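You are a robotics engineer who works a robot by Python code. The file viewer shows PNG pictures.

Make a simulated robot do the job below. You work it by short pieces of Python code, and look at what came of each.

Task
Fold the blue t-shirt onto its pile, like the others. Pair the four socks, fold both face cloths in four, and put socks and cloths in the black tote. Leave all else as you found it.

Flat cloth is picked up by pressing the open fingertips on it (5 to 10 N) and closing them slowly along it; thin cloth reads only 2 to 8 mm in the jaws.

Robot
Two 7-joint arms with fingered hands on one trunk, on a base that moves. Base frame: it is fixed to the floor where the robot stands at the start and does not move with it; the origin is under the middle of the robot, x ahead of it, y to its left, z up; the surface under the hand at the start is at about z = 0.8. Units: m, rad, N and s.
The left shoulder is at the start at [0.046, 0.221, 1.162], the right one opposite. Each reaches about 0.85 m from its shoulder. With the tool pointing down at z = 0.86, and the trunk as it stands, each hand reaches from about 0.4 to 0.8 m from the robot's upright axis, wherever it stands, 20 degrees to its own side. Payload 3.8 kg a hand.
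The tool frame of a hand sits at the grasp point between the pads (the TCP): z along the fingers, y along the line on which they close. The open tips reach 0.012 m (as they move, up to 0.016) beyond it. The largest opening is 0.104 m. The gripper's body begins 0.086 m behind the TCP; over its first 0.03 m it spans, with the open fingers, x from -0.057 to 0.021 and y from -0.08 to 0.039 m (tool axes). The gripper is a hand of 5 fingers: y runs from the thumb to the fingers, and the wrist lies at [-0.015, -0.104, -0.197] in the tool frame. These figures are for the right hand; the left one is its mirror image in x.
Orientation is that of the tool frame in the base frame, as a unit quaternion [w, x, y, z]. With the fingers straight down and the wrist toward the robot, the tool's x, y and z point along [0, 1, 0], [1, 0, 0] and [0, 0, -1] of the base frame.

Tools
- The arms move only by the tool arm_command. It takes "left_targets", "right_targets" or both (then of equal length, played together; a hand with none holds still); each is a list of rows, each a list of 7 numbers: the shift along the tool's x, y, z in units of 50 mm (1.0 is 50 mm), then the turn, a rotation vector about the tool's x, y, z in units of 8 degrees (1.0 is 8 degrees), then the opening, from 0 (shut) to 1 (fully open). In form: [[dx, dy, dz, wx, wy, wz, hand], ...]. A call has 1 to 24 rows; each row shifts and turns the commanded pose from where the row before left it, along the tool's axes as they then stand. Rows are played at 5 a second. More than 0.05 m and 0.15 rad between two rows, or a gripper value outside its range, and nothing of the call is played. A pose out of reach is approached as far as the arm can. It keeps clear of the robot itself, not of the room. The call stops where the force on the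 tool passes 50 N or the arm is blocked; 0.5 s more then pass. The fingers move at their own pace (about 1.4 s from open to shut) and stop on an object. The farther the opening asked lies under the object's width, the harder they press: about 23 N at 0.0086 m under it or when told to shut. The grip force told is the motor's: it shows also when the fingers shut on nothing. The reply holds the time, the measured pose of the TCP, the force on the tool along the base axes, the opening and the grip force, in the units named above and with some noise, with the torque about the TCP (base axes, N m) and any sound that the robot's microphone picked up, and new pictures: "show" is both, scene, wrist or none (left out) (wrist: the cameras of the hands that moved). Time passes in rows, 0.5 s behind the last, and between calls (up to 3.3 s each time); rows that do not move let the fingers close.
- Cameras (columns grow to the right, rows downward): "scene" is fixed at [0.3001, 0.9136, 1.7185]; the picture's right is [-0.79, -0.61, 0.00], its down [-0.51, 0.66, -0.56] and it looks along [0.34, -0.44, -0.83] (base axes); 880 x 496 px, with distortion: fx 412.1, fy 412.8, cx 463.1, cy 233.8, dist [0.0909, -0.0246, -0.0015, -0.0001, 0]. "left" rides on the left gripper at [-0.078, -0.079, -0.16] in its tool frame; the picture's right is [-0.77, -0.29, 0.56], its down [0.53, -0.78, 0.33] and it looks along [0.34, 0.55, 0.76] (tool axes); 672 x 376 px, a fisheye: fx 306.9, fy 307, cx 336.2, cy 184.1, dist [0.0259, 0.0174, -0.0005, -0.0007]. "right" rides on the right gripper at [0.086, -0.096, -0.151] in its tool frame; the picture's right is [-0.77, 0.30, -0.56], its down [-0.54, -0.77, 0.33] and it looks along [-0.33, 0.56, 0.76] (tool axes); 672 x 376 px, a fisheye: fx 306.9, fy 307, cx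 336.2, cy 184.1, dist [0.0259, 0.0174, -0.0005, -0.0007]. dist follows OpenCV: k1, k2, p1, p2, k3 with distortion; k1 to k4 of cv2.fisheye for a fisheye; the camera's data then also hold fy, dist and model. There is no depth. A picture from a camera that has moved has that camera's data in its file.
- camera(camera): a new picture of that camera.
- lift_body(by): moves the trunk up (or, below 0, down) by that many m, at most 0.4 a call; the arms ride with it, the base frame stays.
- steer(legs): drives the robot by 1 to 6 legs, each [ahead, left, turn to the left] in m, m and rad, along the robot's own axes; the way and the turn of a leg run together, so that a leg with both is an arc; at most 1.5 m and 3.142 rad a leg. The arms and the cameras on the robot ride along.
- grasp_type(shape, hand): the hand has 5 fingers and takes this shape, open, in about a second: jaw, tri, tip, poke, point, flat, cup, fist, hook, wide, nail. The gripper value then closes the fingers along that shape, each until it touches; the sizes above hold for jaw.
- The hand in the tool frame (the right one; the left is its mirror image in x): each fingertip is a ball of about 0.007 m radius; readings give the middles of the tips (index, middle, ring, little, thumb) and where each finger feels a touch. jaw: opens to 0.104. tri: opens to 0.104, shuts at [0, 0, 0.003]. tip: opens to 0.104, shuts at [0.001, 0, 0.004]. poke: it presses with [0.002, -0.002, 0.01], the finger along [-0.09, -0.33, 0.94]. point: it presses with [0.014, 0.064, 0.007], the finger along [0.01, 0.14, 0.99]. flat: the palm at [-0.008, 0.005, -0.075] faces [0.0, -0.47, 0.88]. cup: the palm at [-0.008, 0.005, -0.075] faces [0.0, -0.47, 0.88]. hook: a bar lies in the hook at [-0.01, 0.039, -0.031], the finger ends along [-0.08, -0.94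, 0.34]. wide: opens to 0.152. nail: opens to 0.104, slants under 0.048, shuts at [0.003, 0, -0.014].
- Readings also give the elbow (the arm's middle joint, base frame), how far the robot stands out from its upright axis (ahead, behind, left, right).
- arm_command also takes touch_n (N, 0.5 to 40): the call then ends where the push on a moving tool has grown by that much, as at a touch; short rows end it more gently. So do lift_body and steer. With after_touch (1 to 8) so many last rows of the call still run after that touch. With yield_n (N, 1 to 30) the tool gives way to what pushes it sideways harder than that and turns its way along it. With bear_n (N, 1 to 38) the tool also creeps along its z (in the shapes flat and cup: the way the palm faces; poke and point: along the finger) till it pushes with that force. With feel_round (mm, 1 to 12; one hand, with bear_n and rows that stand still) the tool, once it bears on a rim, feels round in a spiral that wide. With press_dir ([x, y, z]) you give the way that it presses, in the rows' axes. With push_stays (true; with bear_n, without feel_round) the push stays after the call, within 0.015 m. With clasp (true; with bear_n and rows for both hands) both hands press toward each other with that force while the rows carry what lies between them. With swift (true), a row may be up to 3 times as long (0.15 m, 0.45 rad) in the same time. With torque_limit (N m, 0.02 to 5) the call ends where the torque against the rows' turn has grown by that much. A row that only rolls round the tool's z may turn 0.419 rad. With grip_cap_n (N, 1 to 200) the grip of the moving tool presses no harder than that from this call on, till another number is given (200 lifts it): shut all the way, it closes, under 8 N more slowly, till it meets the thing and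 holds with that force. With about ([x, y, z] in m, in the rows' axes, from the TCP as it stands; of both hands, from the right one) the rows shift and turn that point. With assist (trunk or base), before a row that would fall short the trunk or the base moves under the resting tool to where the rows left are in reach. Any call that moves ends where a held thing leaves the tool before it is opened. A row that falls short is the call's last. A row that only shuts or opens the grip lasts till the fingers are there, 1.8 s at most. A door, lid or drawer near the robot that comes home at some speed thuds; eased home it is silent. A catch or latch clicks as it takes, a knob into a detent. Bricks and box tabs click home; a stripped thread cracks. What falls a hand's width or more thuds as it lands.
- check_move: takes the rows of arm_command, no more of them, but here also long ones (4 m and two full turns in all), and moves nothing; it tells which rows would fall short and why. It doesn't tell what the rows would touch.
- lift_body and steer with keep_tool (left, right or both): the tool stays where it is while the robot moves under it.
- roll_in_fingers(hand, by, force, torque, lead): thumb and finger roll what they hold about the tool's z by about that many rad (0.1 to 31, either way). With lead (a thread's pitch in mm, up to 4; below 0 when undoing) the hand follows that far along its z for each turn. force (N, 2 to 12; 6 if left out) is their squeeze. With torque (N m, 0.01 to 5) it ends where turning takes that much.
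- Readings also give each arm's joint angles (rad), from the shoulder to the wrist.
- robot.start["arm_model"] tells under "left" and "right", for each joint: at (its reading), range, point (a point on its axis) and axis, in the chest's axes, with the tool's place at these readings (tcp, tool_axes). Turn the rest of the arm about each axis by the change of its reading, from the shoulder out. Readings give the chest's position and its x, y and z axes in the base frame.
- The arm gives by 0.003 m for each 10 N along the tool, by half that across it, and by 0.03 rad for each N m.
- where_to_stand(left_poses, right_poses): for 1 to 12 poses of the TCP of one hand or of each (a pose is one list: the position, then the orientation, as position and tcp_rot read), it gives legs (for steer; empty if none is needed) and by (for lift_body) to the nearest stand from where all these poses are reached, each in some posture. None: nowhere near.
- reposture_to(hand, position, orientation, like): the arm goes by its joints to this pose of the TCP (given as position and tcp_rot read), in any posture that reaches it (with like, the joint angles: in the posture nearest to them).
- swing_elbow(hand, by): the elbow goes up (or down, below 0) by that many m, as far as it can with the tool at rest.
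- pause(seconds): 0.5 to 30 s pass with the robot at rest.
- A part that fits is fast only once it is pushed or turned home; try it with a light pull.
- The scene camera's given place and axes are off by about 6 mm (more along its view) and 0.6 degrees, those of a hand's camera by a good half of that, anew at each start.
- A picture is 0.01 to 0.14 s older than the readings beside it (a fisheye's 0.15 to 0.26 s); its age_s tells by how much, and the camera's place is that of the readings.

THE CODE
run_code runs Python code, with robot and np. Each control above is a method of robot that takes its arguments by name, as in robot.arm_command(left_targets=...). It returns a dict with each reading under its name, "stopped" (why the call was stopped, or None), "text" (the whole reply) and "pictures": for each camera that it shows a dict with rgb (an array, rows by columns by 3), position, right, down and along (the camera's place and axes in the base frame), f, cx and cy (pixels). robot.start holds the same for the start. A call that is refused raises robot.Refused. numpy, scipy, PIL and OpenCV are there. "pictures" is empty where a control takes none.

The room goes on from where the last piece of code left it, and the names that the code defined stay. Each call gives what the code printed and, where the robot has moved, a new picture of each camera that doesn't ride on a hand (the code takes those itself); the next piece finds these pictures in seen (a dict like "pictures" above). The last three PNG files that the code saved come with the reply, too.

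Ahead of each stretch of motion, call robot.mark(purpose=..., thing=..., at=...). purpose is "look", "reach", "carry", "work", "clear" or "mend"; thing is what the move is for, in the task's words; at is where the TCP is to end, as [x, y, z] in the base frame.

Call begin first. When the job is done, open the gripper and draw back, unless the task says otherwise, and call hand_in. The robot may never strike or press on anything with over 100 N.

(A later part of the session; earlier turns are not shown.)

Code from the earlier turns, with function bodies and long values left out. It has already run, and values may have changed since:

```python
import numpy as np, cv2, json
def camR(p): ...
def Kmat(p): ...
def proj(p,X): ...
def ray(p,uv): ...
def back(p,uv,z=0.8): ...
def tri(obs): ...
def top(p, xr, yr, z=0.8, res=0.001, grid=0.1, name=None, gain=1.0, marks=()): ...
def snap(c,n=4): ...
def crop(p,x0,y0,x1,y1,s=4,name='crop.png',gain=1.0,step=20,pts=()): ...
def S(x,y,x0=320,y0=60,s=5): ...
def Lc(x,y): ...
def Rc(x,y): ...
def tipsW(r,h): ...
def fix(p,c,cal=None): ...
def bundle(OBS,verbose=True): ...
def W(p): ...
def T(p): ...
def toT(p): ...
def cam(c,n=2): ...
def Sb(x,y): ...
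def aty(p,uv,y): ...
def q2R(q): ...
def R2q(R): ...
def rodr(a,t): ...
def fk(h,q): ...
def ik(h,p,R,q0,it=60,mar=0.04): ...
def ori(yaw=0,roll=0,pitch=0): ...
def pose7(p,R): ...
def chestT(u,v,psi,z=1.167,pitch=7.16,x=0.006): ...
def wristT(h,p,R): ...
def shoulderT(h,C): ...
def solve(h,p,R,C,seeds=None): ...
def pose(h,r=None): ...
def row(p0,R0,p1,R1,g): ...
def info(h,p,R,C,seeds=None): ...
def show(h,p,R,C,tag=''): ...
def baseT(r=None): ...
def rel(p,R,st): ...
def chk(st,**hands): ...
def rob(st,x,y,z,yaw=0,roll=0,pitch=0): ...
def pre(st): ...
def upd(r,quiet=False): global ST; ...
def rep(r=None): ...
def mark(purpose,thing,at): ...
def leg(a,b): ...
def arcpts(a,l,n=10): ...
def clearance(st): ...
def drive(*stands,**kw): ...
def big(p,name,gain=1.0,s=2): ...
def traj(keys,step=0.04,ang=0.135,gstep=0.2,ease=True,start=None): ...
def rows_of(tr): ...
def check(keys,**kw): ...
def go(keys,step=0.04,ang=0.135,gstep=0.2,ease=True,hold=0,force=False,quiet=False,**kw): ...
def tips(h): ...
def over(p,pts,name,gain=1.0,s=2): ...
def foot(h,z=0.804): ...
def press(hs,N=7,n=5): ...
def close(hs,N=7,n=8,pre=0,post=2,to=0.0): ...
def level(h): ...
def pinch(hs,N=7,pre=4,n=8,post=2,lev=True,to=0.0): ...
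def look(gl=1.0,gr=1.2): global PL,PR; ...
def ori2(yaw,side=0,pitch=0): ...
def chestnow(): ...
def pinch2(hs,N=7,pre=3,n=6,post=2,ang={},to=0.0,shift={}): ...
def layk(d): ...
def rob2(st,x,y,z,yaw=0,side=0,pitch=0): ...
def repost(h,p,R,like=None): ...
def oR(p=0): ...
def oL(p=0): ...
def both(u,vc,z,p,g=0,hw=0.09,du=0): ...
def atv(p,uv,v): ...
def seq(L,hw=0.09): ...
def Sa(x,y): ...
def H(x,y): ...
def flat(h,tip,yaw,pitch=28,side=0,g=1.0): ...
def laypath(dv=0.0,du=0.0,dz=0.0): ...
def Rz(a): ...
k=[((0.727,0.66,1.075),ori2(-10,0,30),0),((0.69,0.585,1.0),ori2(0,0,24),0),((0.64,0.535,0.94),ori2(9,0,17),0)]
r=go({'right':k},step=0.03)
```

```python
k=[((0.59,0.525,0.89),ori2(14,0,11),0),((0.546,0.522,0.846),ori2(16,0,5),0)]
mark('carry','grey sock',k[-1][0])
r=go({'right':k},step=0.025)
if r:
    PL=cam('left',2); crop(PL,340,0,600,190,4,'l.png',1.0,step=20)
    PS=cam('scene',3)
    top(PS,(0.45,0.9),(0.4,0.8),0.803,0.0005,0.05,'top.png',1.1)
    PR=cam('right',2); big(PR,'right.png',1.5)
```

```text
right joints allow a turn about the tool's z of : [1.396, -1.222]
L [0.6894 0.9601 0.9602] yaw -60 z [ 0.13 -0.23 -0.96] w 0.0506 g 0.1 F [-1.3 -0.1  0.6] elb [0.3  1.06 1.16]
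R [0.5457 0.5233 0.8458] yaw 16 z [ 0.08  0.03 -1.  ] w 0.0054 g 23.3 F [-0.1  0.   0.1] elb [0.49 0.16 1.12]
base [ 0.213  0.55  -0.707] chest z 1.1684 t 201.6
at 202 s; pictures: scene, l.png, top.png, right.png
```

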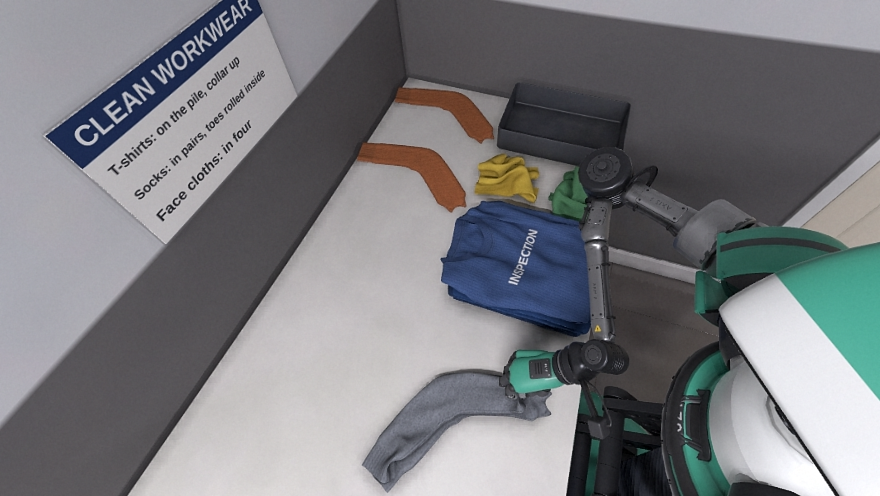

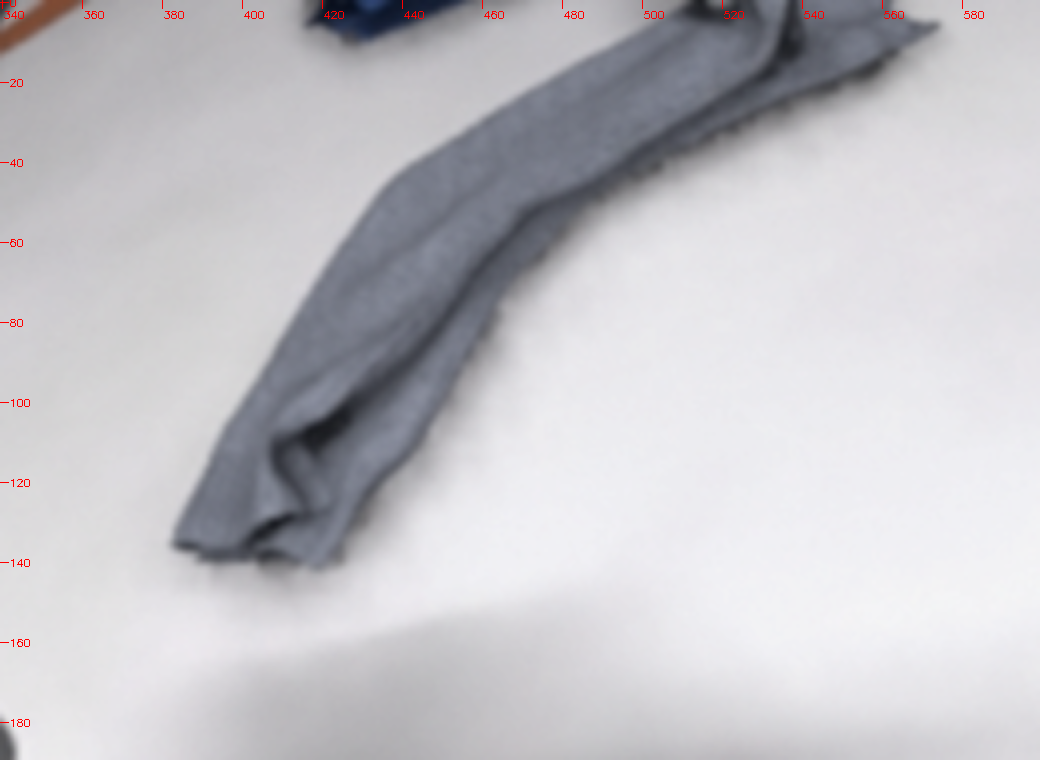

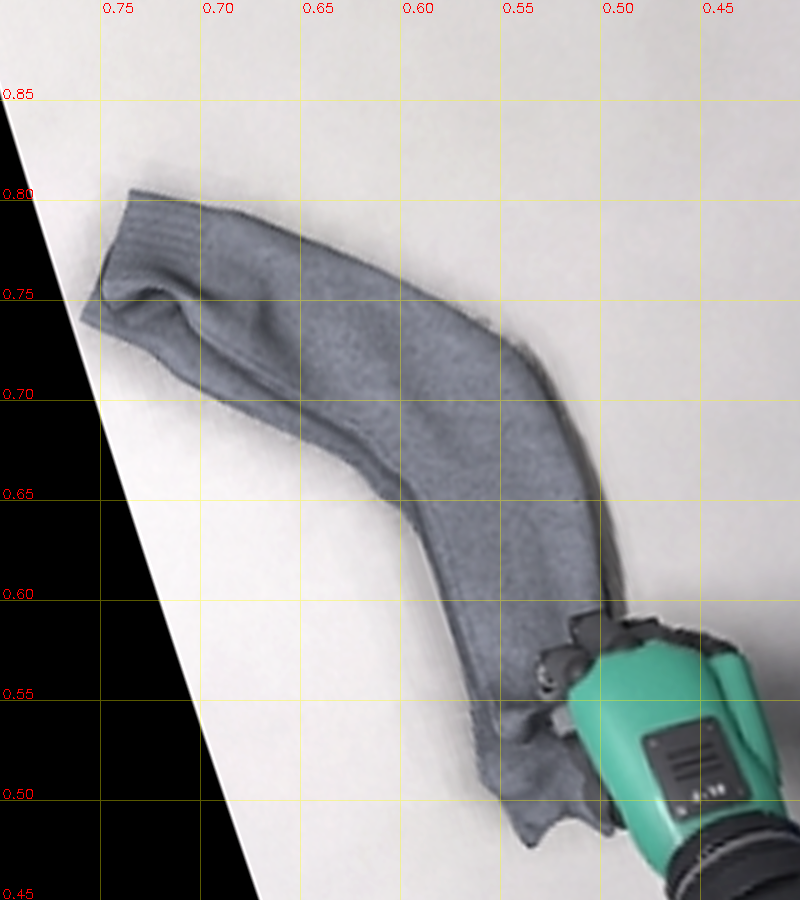

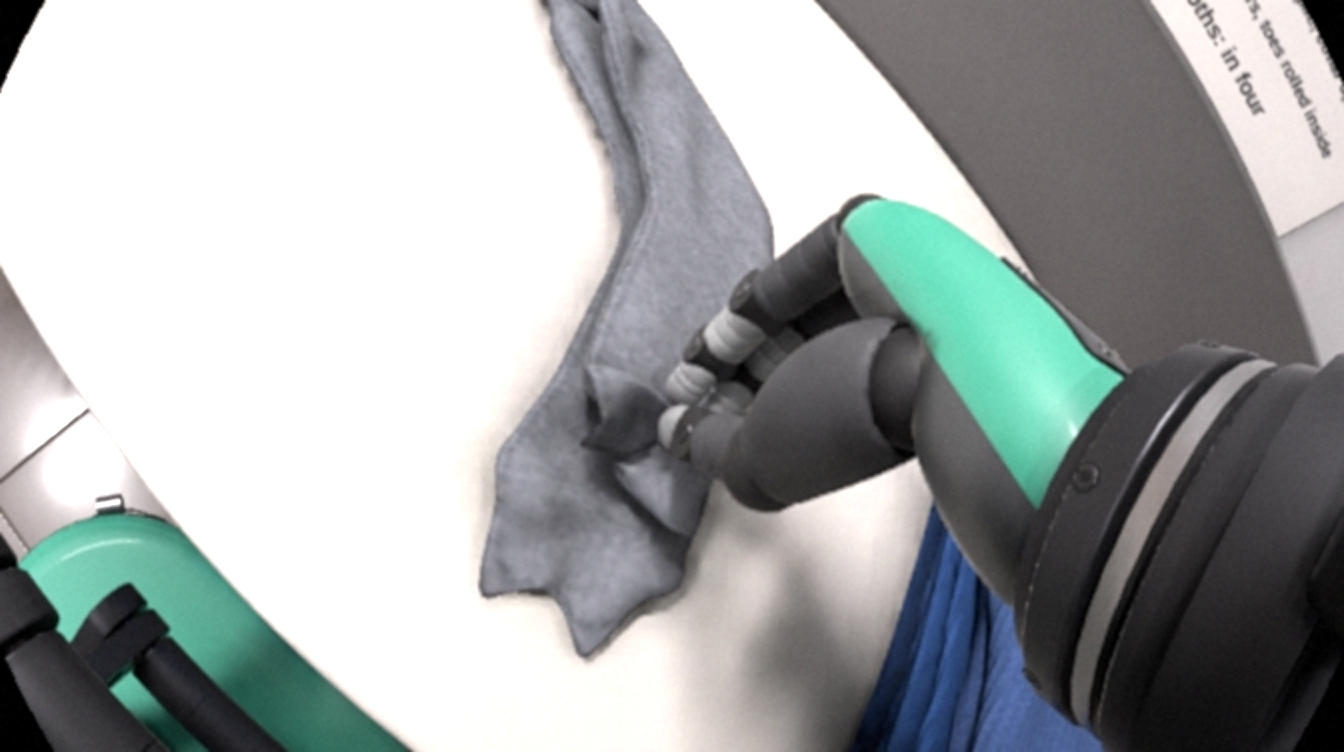

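```python
fd=np.array([np.cos(np.radians(17)),np.sin(np.radians(17)),0])
k=[((0.545,0.527,0.842),ori2(17,0,3),0.35),((0.542,0.533,0.838),ori2(17,0,2),0.66),((0.542,0.534,0.824),ori2(17,0,2),0.66)]
mark('reach','grey socks',k[-1][0])
r=go({'right':k},step=0.02,gstep=0.13)
if r:
    PR=cam('right',2); big(PR,'right.png',1.4)
    print(tips('right'))
    print(check({'right':[((0.575,0.544,0.817),ori2(17,0,2),0),((0.60,0.552,0.86),ori2(17,0,-15),0),((0.655,0.568,0.85),ori2(20,0,-40),0),((0.66,0.57,0.89),ori2(20,0,-30),0.5)]}))
```

```text
right joints allow a turn about the tool's z of : [1.396, -1.222]
L [0.6897 0.9602 0.9601] yaw -60 z [ 0.13 -0.23 -0.96] w 0.0506 g 0.1 F [-1.   0.1  0.2] elb [0.3  1.06 1.16]
R [0.5423 0.5335 0.8244] yaw 17 z [ 0.04  0.01 -1.  ] w 0.0670 g 0.2 F [0.1 0.2 0.2] elb [0.5  0.18 1.1 ]
base [ 0.213  0.55  -0.707] chest z 1.1684 t 203.5
[[0.57972571 0.55069044 0.82223931]
 [0.58440685 0.53413576 0.82201671]
 [0.58931116 0.5181861  0.82470859]
 [0.59381458 0.50426048 0.8378054 ]
 [0.50213504 0.52127076 0.82008276]]
(13, 'every row is in reach')
at 203 s; pictures: scene, right.png
```

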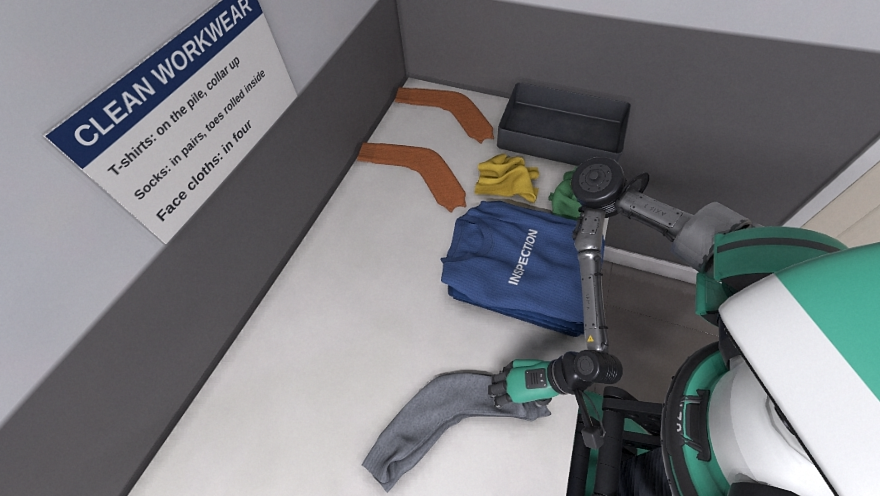

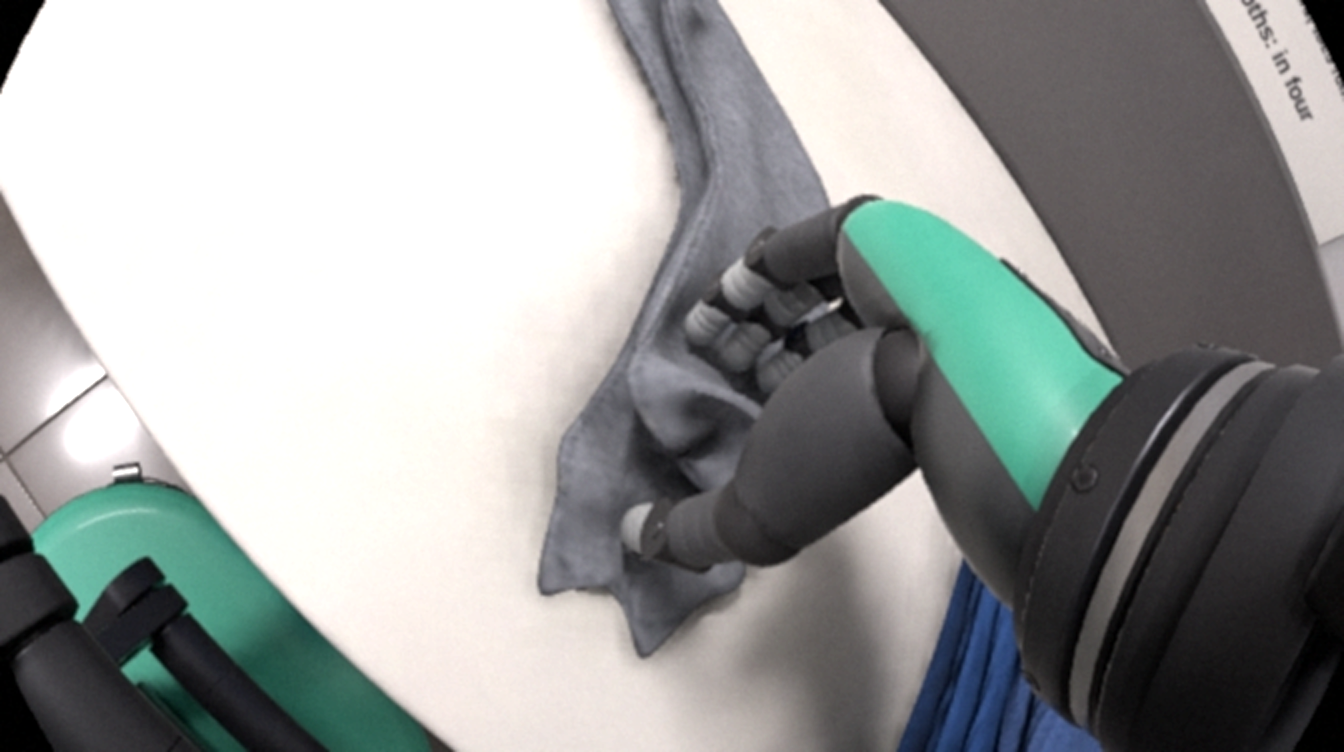

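```python
mark('work','grey socks',np.array([0.542,0.534,0.817])+0.03*fd)
r=pinch2(['right'],N=6,pre=5,n=7,post=2,shift={'right':0.03*fd})
PR=cam('right',2); big(PR,'right.png',1.4)
```

```text
left_mean force : [-0.98, -0.16, 0.94]
   right_mean force : [0.26, 0.19, 5.73]
   right joints allow a turn about the tool's z of : [1.571, -1.047]
L [0.6894 0.9603 0.9602] yaw -60 z [ 0.13 -0.23 -0.96] w 0.0506 g 0.0 F [-0.9  0.2  0.9] elb [0.3  1.06 1.16]
R [0.5719 0.5427 0.8167] yaw 17 z [ 0.04  0.01 -1.  ] w 0.0000 g 0.1 F [1.1 0.  7.4] elb [0.5  0.18 1.1 ]
base [ 0.213  0.55  -0.707] chest z 1.1687 t 206.8
at 207 s; pictures: scene, right.png
```

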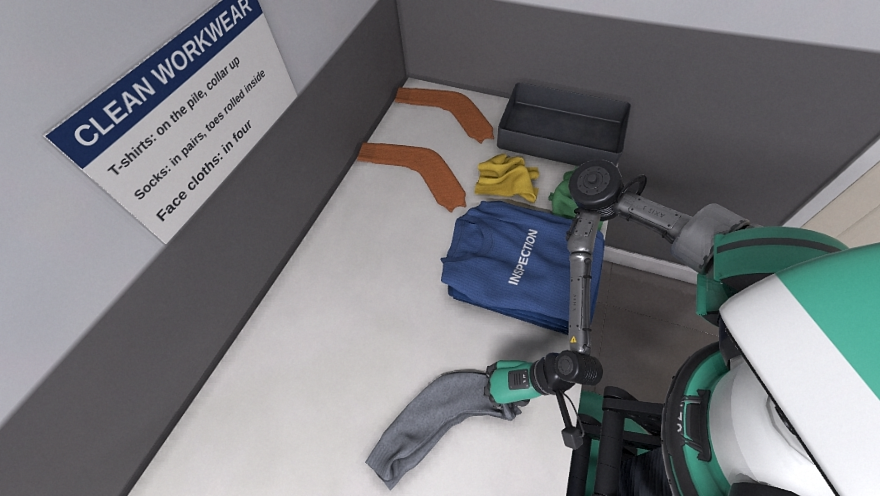

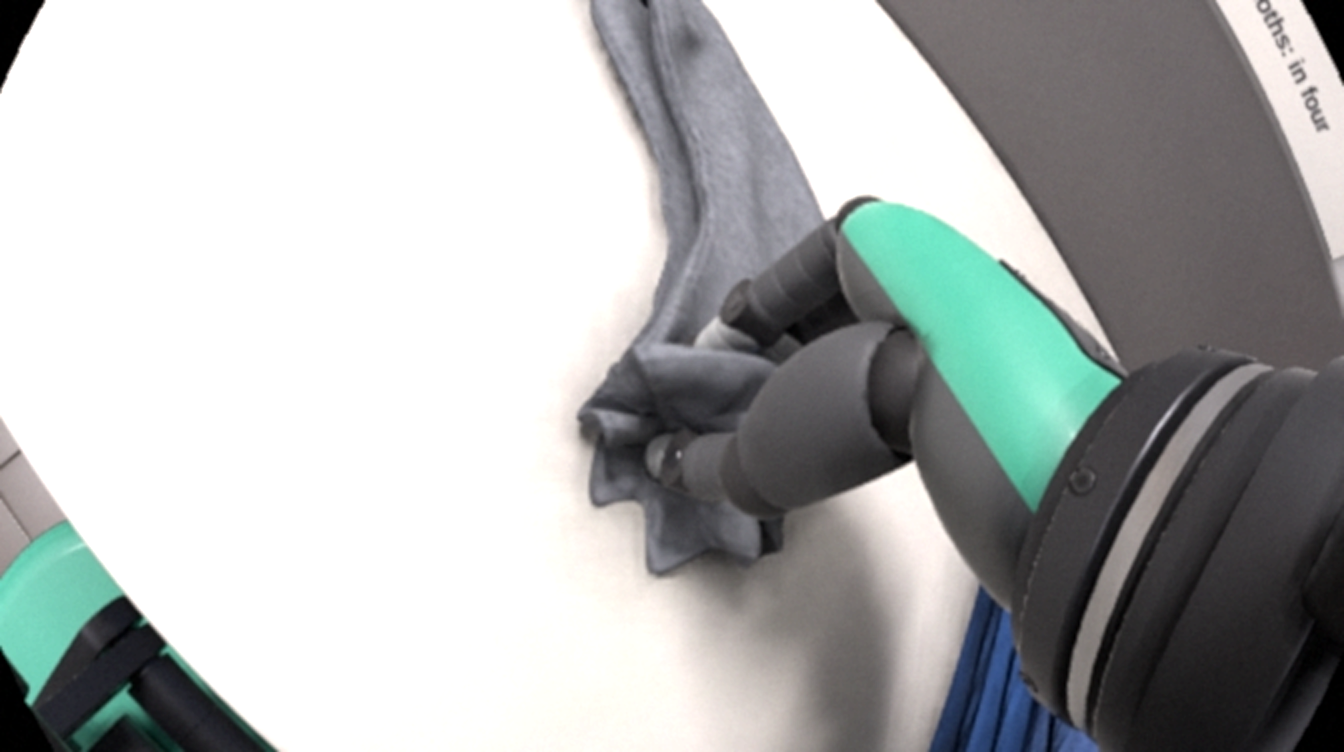

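```python
print(tips('right').round(3))
p0=pose('right')[0]
k=[(p0+[0,0,0.022]+0.006*fd,ori2(17,0,-5),0),(p0+[0,0,0.048]+0.035*fd,ori2(18,0,-20),0)]
mark('work','grey socks',k[-1][0])
r=go({'right':k},step=0.015,ang=0.09)
PR=cam('right',2); big(PR,'right.png',1.4)
PL=cam('left',2); crop(PL,380,0,600,150,5,'l.png',1.0,step=20)
```

```text
[[0.577 0.551 0.812]
 [0.582 0.534 0.813]
 [0.581 0.516 0.816]
 [0.609 0.509 0.83 ]
 [0.56  0.539 0.812]]
   right joints allow a turn about the tool's z of : [2.443, -3.491]
L [0.6897 0.9603 0.9601] yaw -60 z [ 0.13 -0.23 -0.96] w 0.0506 g 0.1 F [-0.8 -0.6  0.8] elb [0.3  1.06 1.16]
R [0.605  0.5527 0.8612] yaw 18 z [-0.33 -0.11 -0.94] w 0.0000 g 23.1 F [-0.3  0.  -0.2] elb [0.52 0.21 1.14]
base [ 0.213  0.55  -0.707] chest z 1.1688 t 208.8
at 209 s; pictures: scene, right.png, l.png
```

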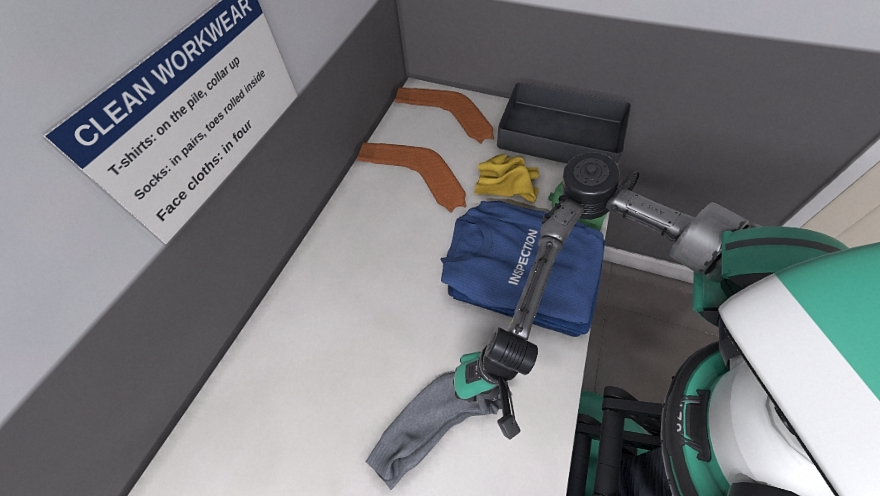

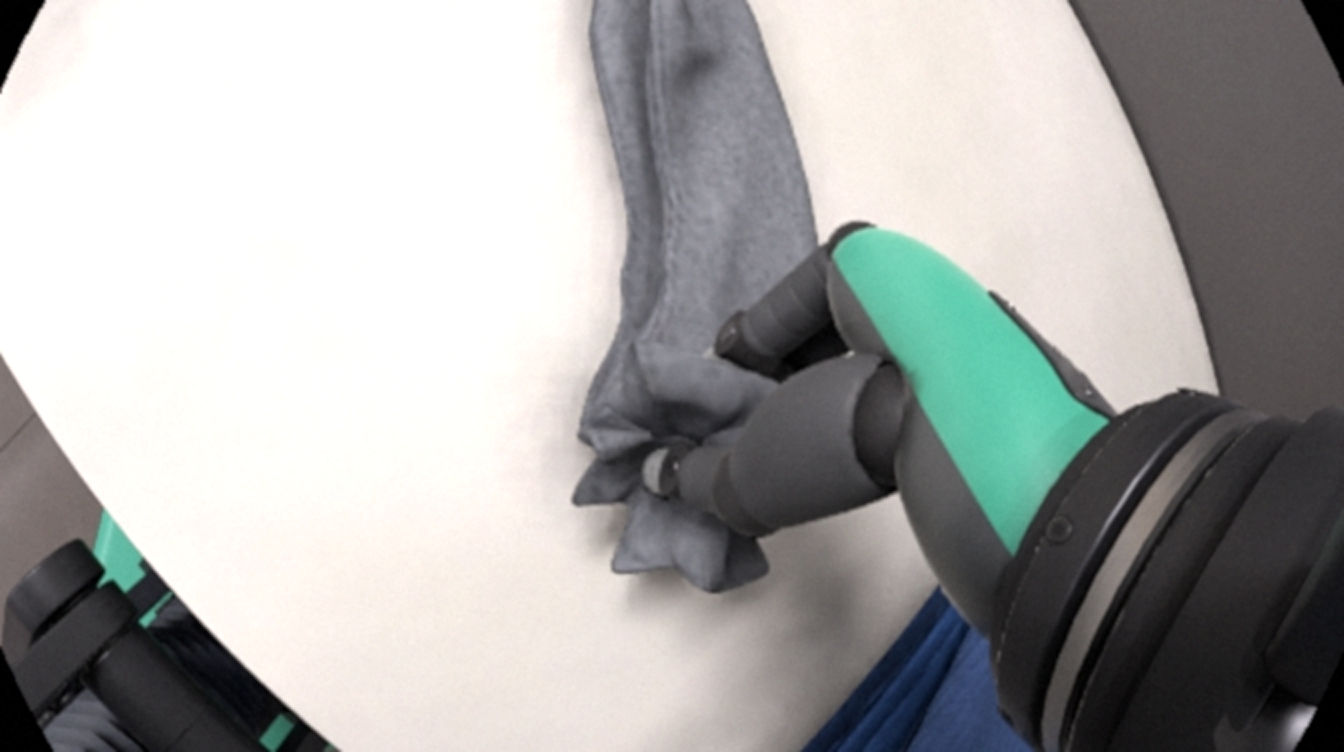

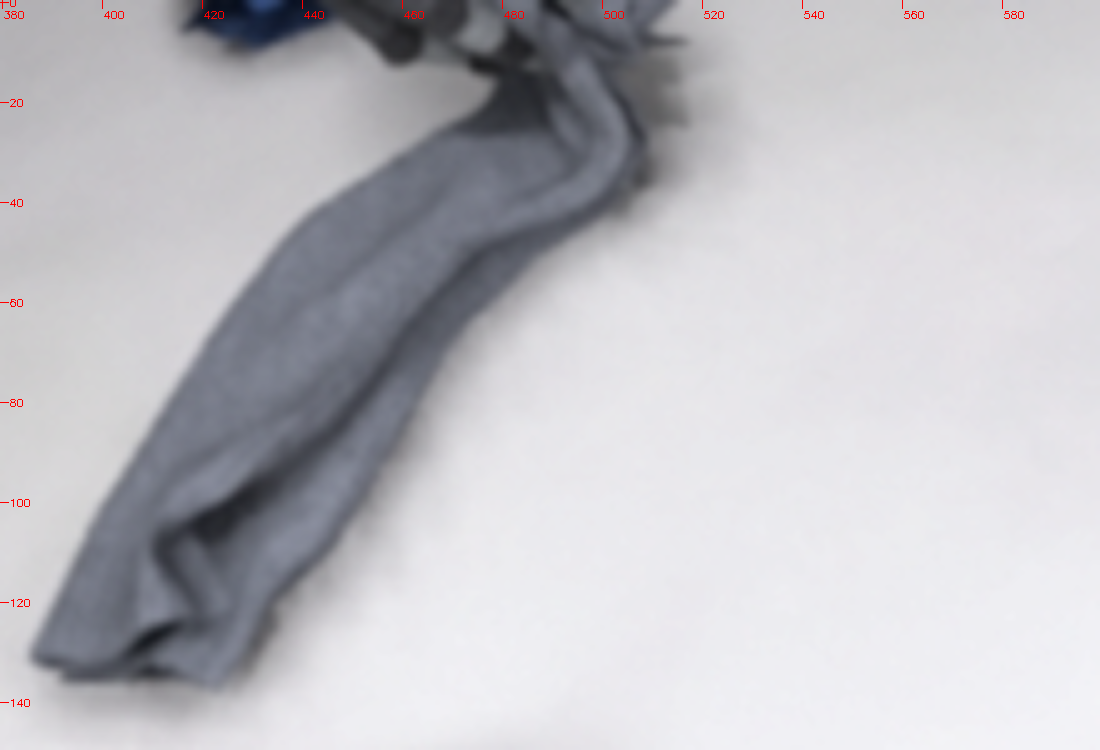

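```python
b=np.array([0.572,0.543,0.0])
k=[(b+0.065*fd+[0,0,0.856],ori2(18,0,-36),0),(b+0.082*fd+[0,0,0.838],ori2(18,0,-48),0)]
mark('work','grey socks',k[-1][0])
r=go({'right':k},step=0.015,ang=0.09)
PR=cam('right',2); big(PR,'right.png',1.4)
PL=cam('left',2); crop(PL,380,0,600,150,5,'l.png',1.0,step=20)
```

```text
right joints allow a turn about the tool's z of : [1.222, -1.222]
L [0.6896 0.9604 0.9602] yaw -60 z [ 0.13 -0.23 -0.96] w 0.0506 g 0.0 F [-1.2 -0.3  0.4] elb [0.3  1.06 1.16]
R [0.6504 0.5681 0.8384] yaw 18 z [-0.7  -0.23 -0.67] w 0.0000 g 22.7 F [-0.3  0.3  0.2] elb [0.54 0.31 1.11]
base [ 0.213  0.55  -0.707] chest z 1.1688 t 210.7
at 211 s; pictures: scene, right.png, l.png
```

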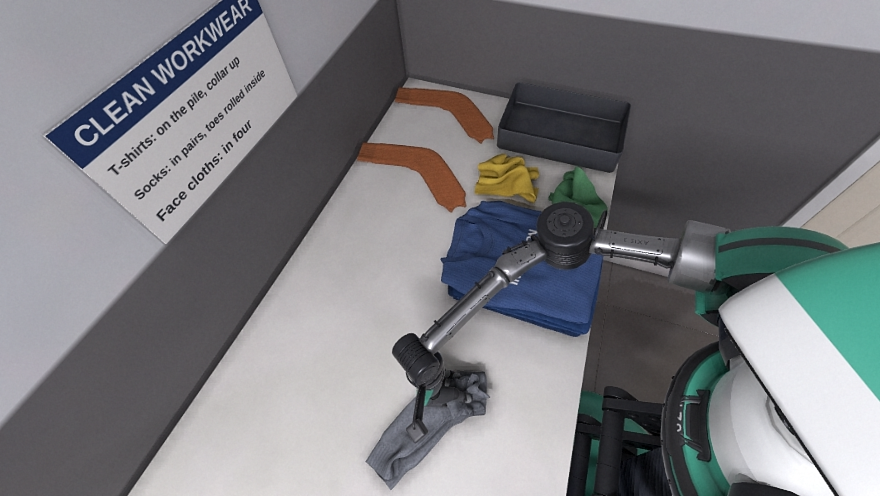

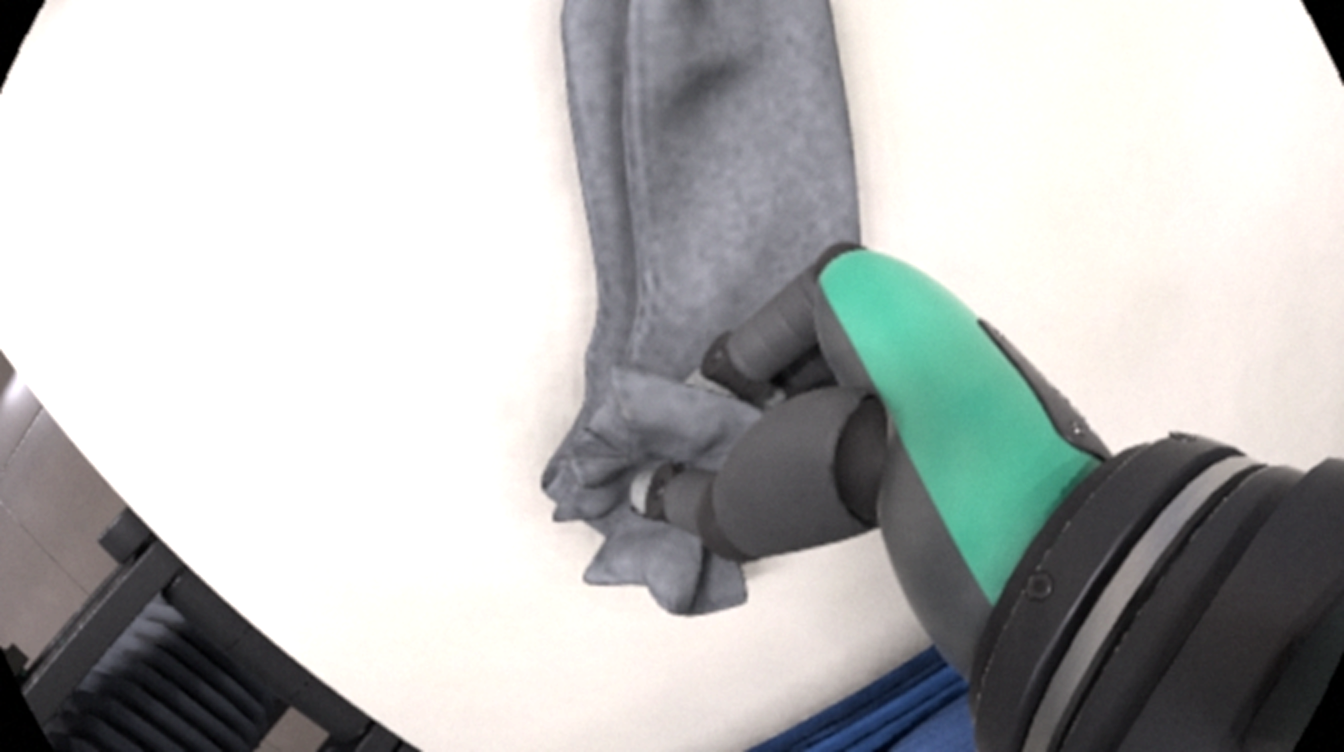

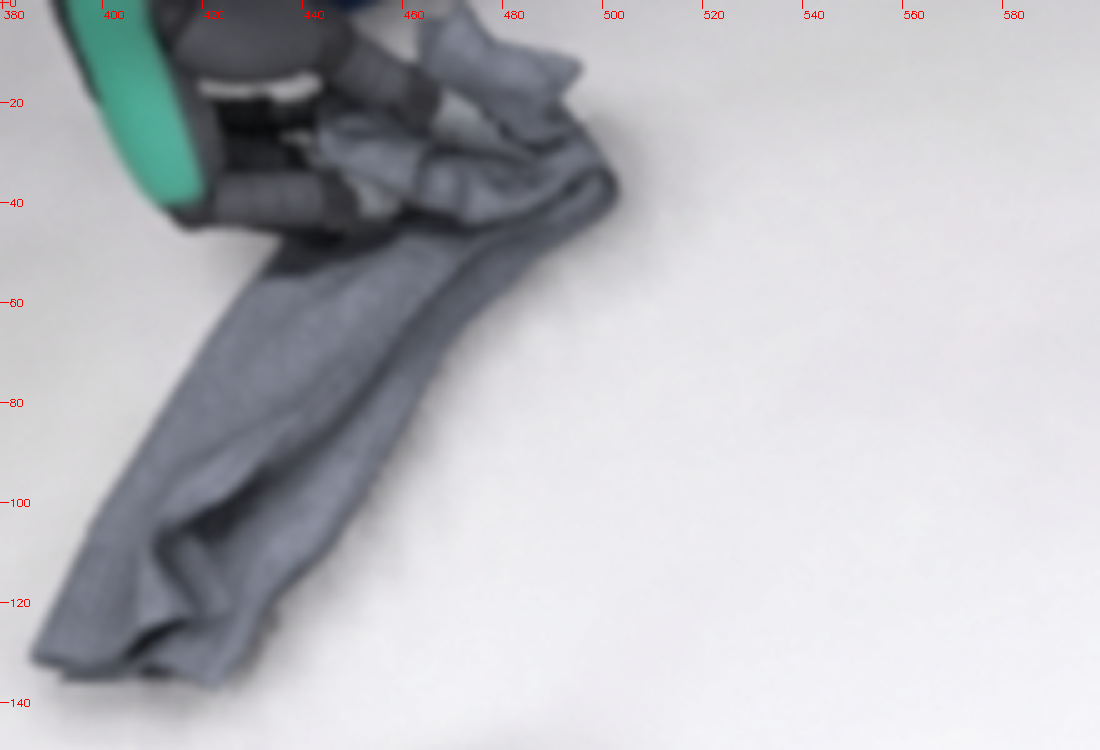

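```python
k=[(b+0.095*fd+[0,0,0.848],ori2(18,0,-42),0.38),(b+0.105*fd+[0,0,0.885],ori2(18,0,-25),0.5),(b+0.055*fd+[0,0,0.89],ori2(18,0,0),0.6)]
mark('work','grey socks',k[-1][0])
r=go({'right':k},step=0.025,ang=0.12,gstep=0.13)
PR=cam('right',2); big(PR,'right.png',1.2)
PL=cam('left',2); crop(PL,380,0,600,150,5,'l.png',1.0,step=20)
PS=cam('scene',3)
top(PS,(0.5,0.85),(0.45,0.8),0.81,0.0005,0.05,'top.png',1.1)
```

```text
right joints allow a turn about the tool's z of : [1.745, -4.014]
L [0.6896 0.9603 0.9601] yaw -60 z [ 0.13 -0.23 -0.96] w 0.0506 g 0.1 F [-1.2 -0.2  0.6] elb [0.3  1.06 1.16]
R [0.6244 0.5582 0.8897] yaw 18 z [-0.  0. -1.] w 0.0605 g 0.0 F [ 0.2  0.  -0.2] elb [0.51 0.19 1.15]
base [ 0.213  0.55  -0.707] chest z 1.1687 t 213.3
at 213 s; pictures: scene, right.png, l.png, top.png
```

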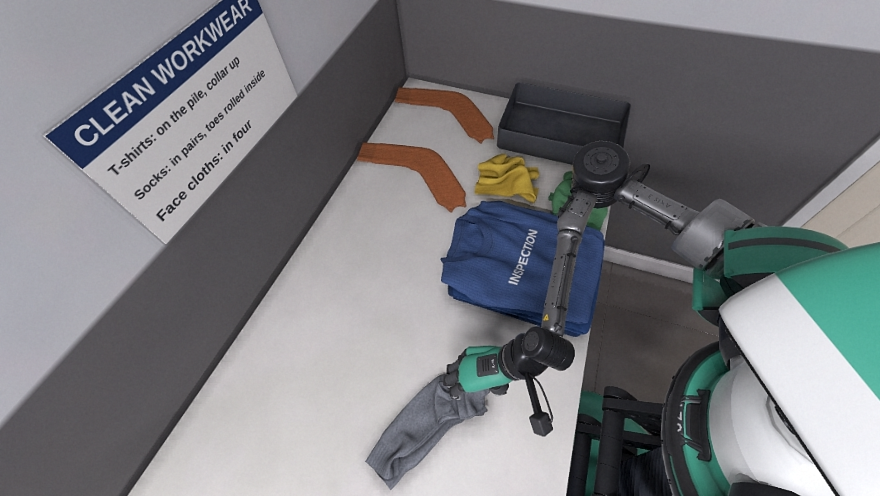

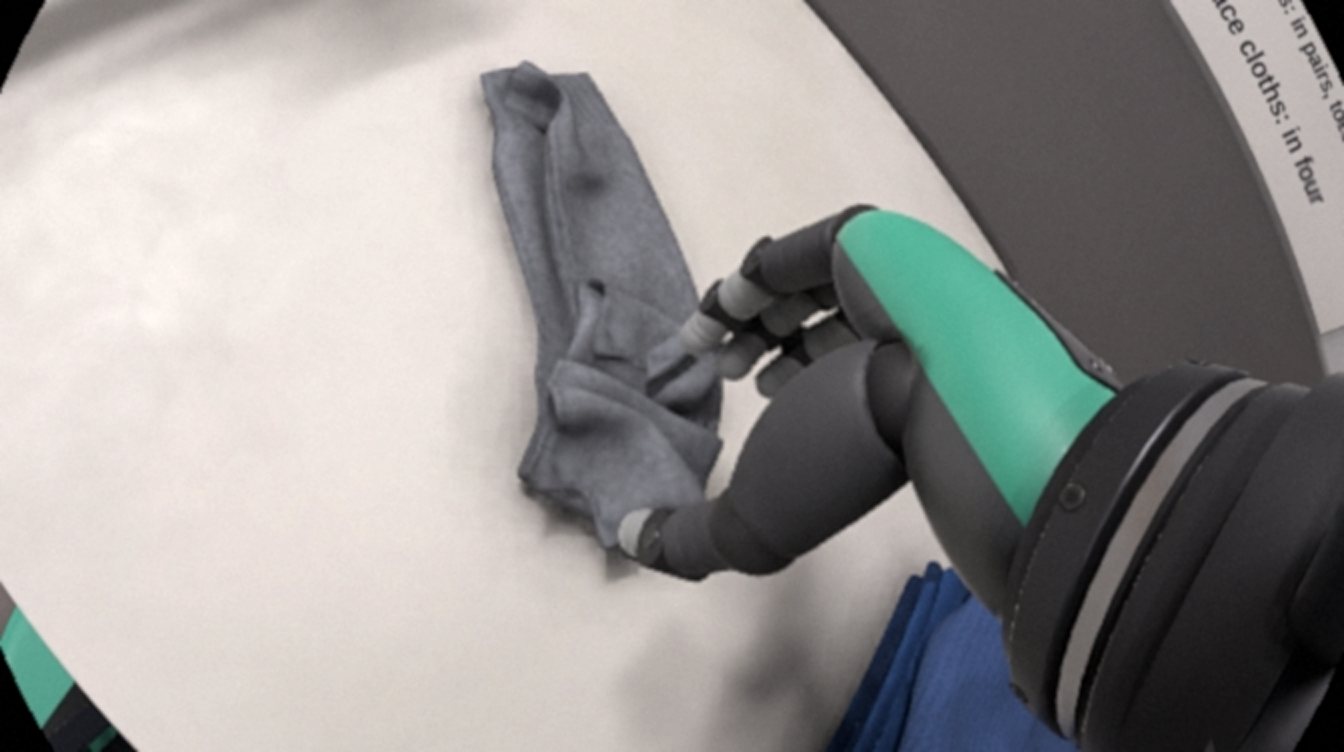

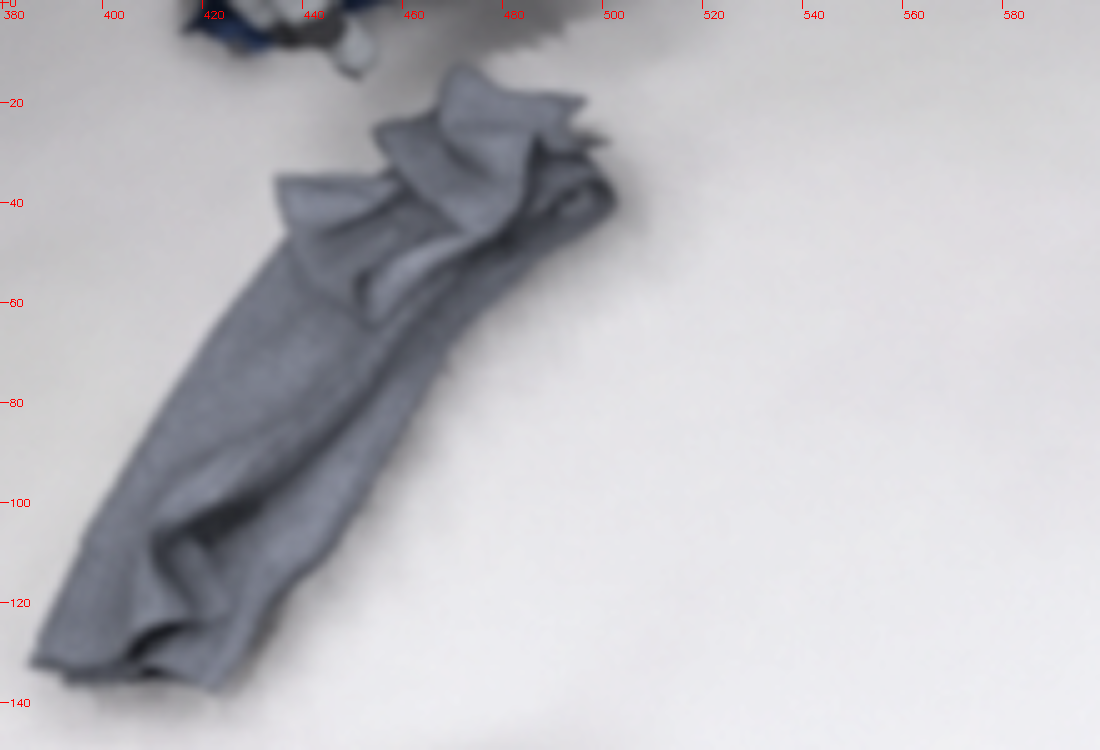

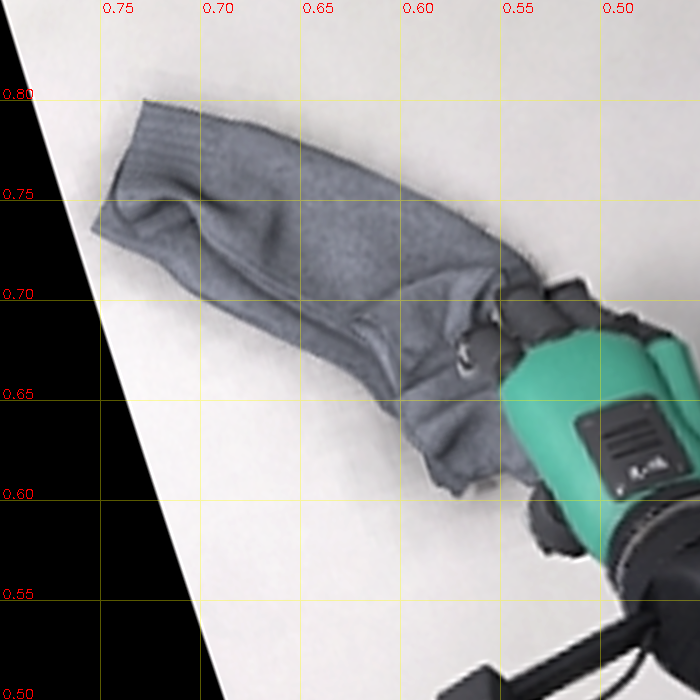

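```python
top(PR,(0.55,0.75),(0.47,0.67),0.812,0.0003,0.02,'top.png',1.5)
for uv in [(260,238),(296,258),(304,273),(352,250),(360,221),(295,141),(340,165)]:
    print(uv,[back(PR,uv,z).round(3) for z in (0.808,0.825)])
```

```text
(260, 238) [array([0.602, 0.577, 0.808]), array([0.595, 0.579, 0.825])]
(296, 258) [array([0.614, 0.542, 0.808]), array([0.606, 0.547, 0.825])]
(304, 273) [array([0.61 , 0.528, 0.808]), array([0.602, 0.534, 0.825])]
(352, 250) [array([0.663, 0.505, 0.808]), array([0.652, 0.512, 0.825])]
(360, 221) [array([0.694, 0.517, 0.808]), array([0.68 , 0.523, 0.825])]
(295, 141) [array([0.697, 0.621, 0.808]), array([0.683, 0.619, 0.825])]
(340, 165) [array([0.722, 0.572, 0.808]), array([0.706, 0.574, 0.825])]
at 213 s; pictures: top.png
```

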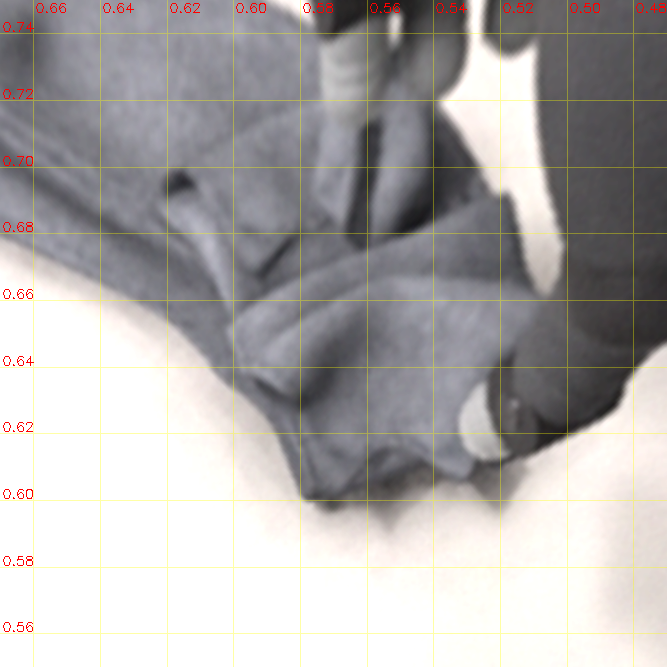

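```python
def dv(a): return np.array([np.cos(np.radians(a)),np.sin(np.radians(a)),0.])
k=[((0.607,0.544,0.86),ori2(19,0,10),0.5),((0.610,0.545,0.829),ori2(19,0,12),0.48)]
mark('work','grey socks',k[-1][0])
r=go({'right':k},step=0.025,quiet=True)
r=pinch2(['right'],N=6,pre=4,n=6,post=3,shift={'right':0.02*dv(19)})
PR=cam('right',2); big(PR,'right.png',1.4)
PL=cam('left',2); crop(PL,380,0,600,150,5,'l.png',1.0,step=20)
```

```text
left_mean force : [-1.39, -0.62, 0.28]
   right_mean force : [0.71, 0.01, 6.24]
   right joints allow a turn about the tool's z of : [1.745, -1.222]
L [0.6893 0.9601 0.9602] yaw -60 z [ 0.13 -0.23 -0.96] w 0.0506 g 0.0 F [-1.3 -0.3  0.3] elb [0.3  1.06 1.16]
R [0.6315 0.5529 0.8213] yaw 19 z [ 0.2   0.07 -0.98] w 0.0000 g 23.4 F [ 0.5 -0.5  6.6] elb [0.5  0.18 1.1 ]
base [ 0.213  0.55  -0.707] chest z 1.1677 t 217.8
at 218 s; pictures: scene, right.png, l.png
```

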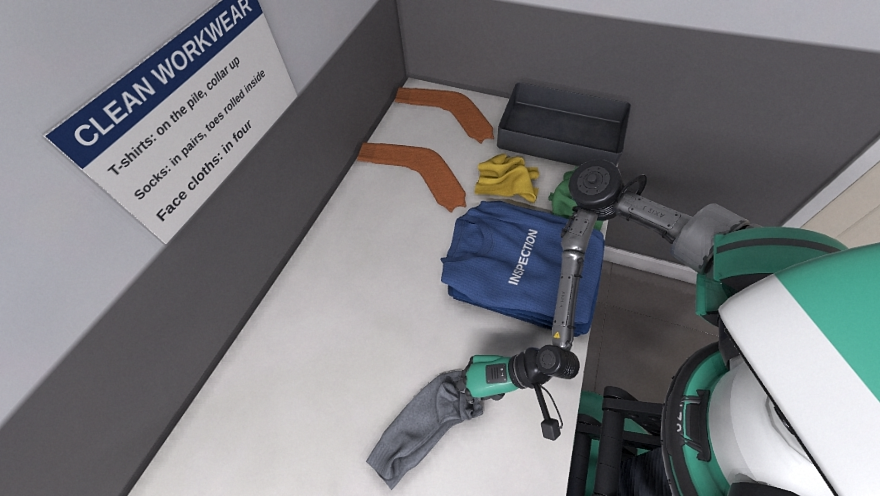

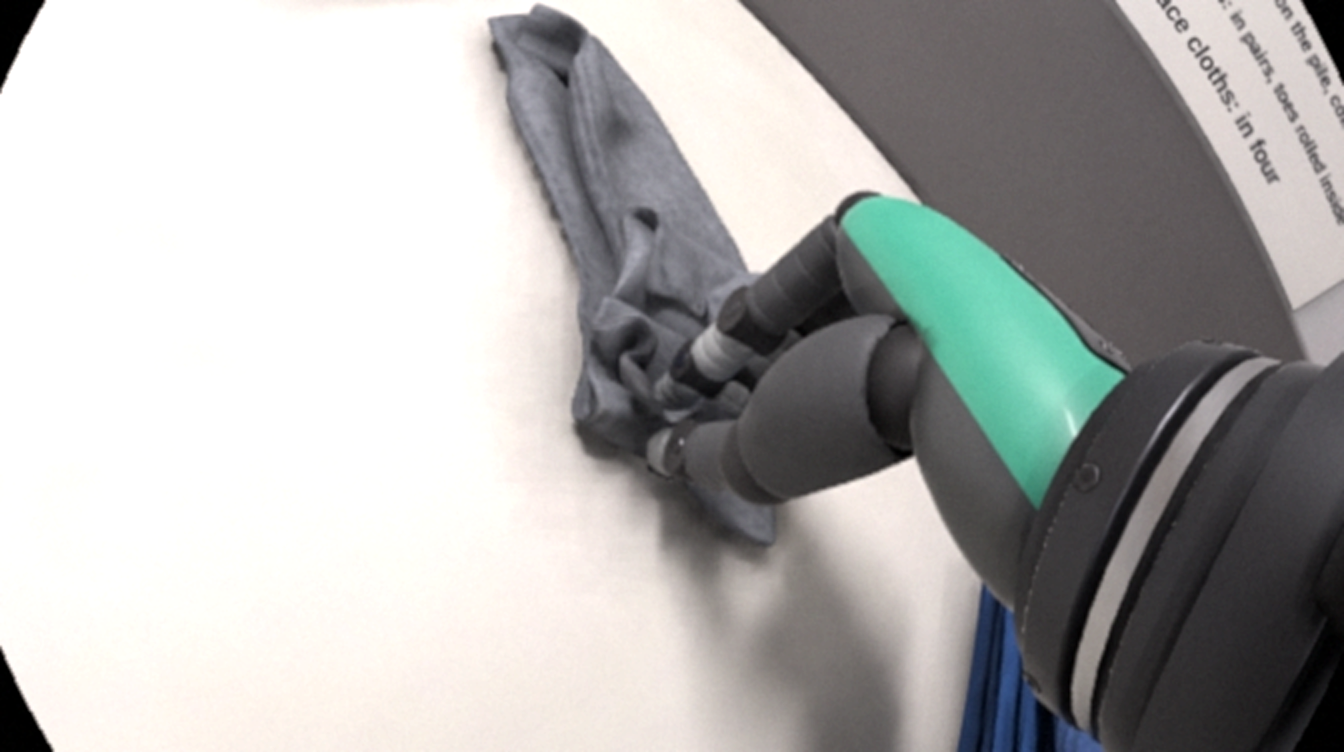

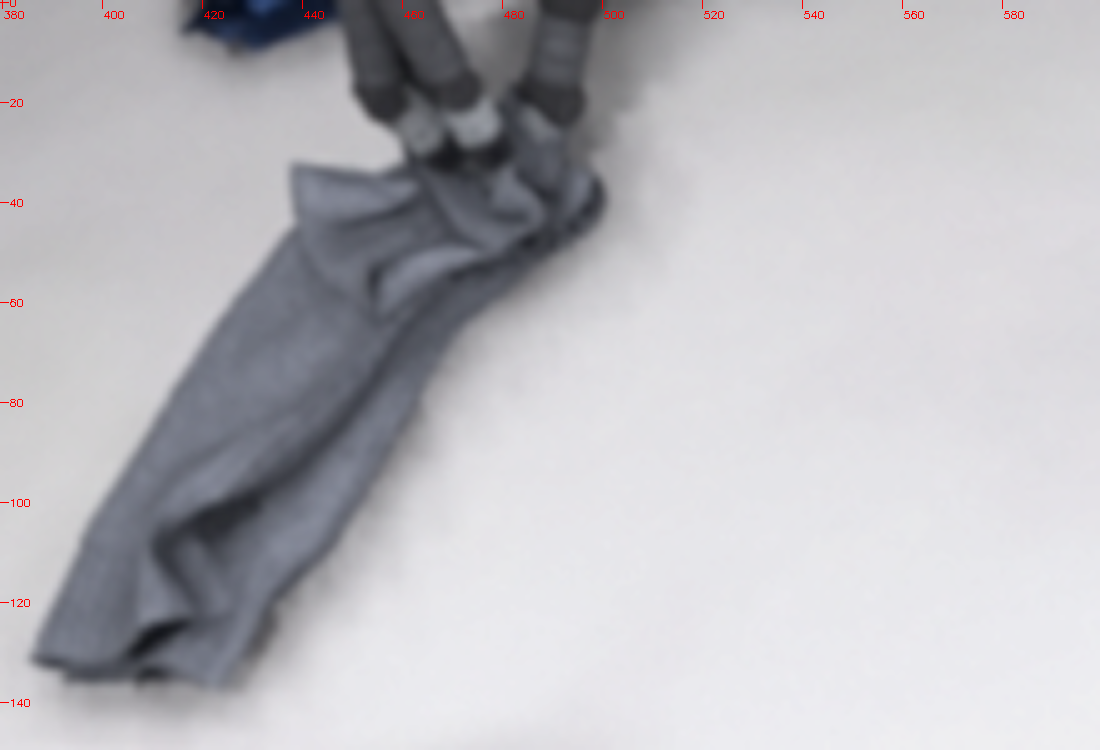

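```python
k=[((0.636,0.557,0.852),ori2(24,0,5),0),((0.668,0.586,0.885),ori2(40,0,-15),0)]
mark('work','grey socks',k[-1][0])
r=go({'right':k},step=0.018,ang=0.12)
PR=cam('right',2); big(PR,'right.png',1.3)
PL=cam('left',2); crop(PL,380,0,600,150,5,'l.png',1.0,step=20)
```

```text
right joints allow a turn about the tool's z of : [2.269, -2.094]
L [0.6896 0.9602 0.9602] yaw -60 z [ 0.13 -0.23 -0.96] w 0.0506 g 0.0 F [-1.  -0.2  0.3] elb [0.3  1.06 1.16]
R [0.6682 0.5855 0.881 ] yaw 40 z [-0.2  -0.17 -0.96] w 0.0000 g 23.6 F [-0.3  0.2 -0.1] elb [0.54 0.24 1.17]
base [ 0.213  0.55  -0.707] chest z 1.1681 t 220.2
at 221 s; pictures: scene, right.png, l.png
```

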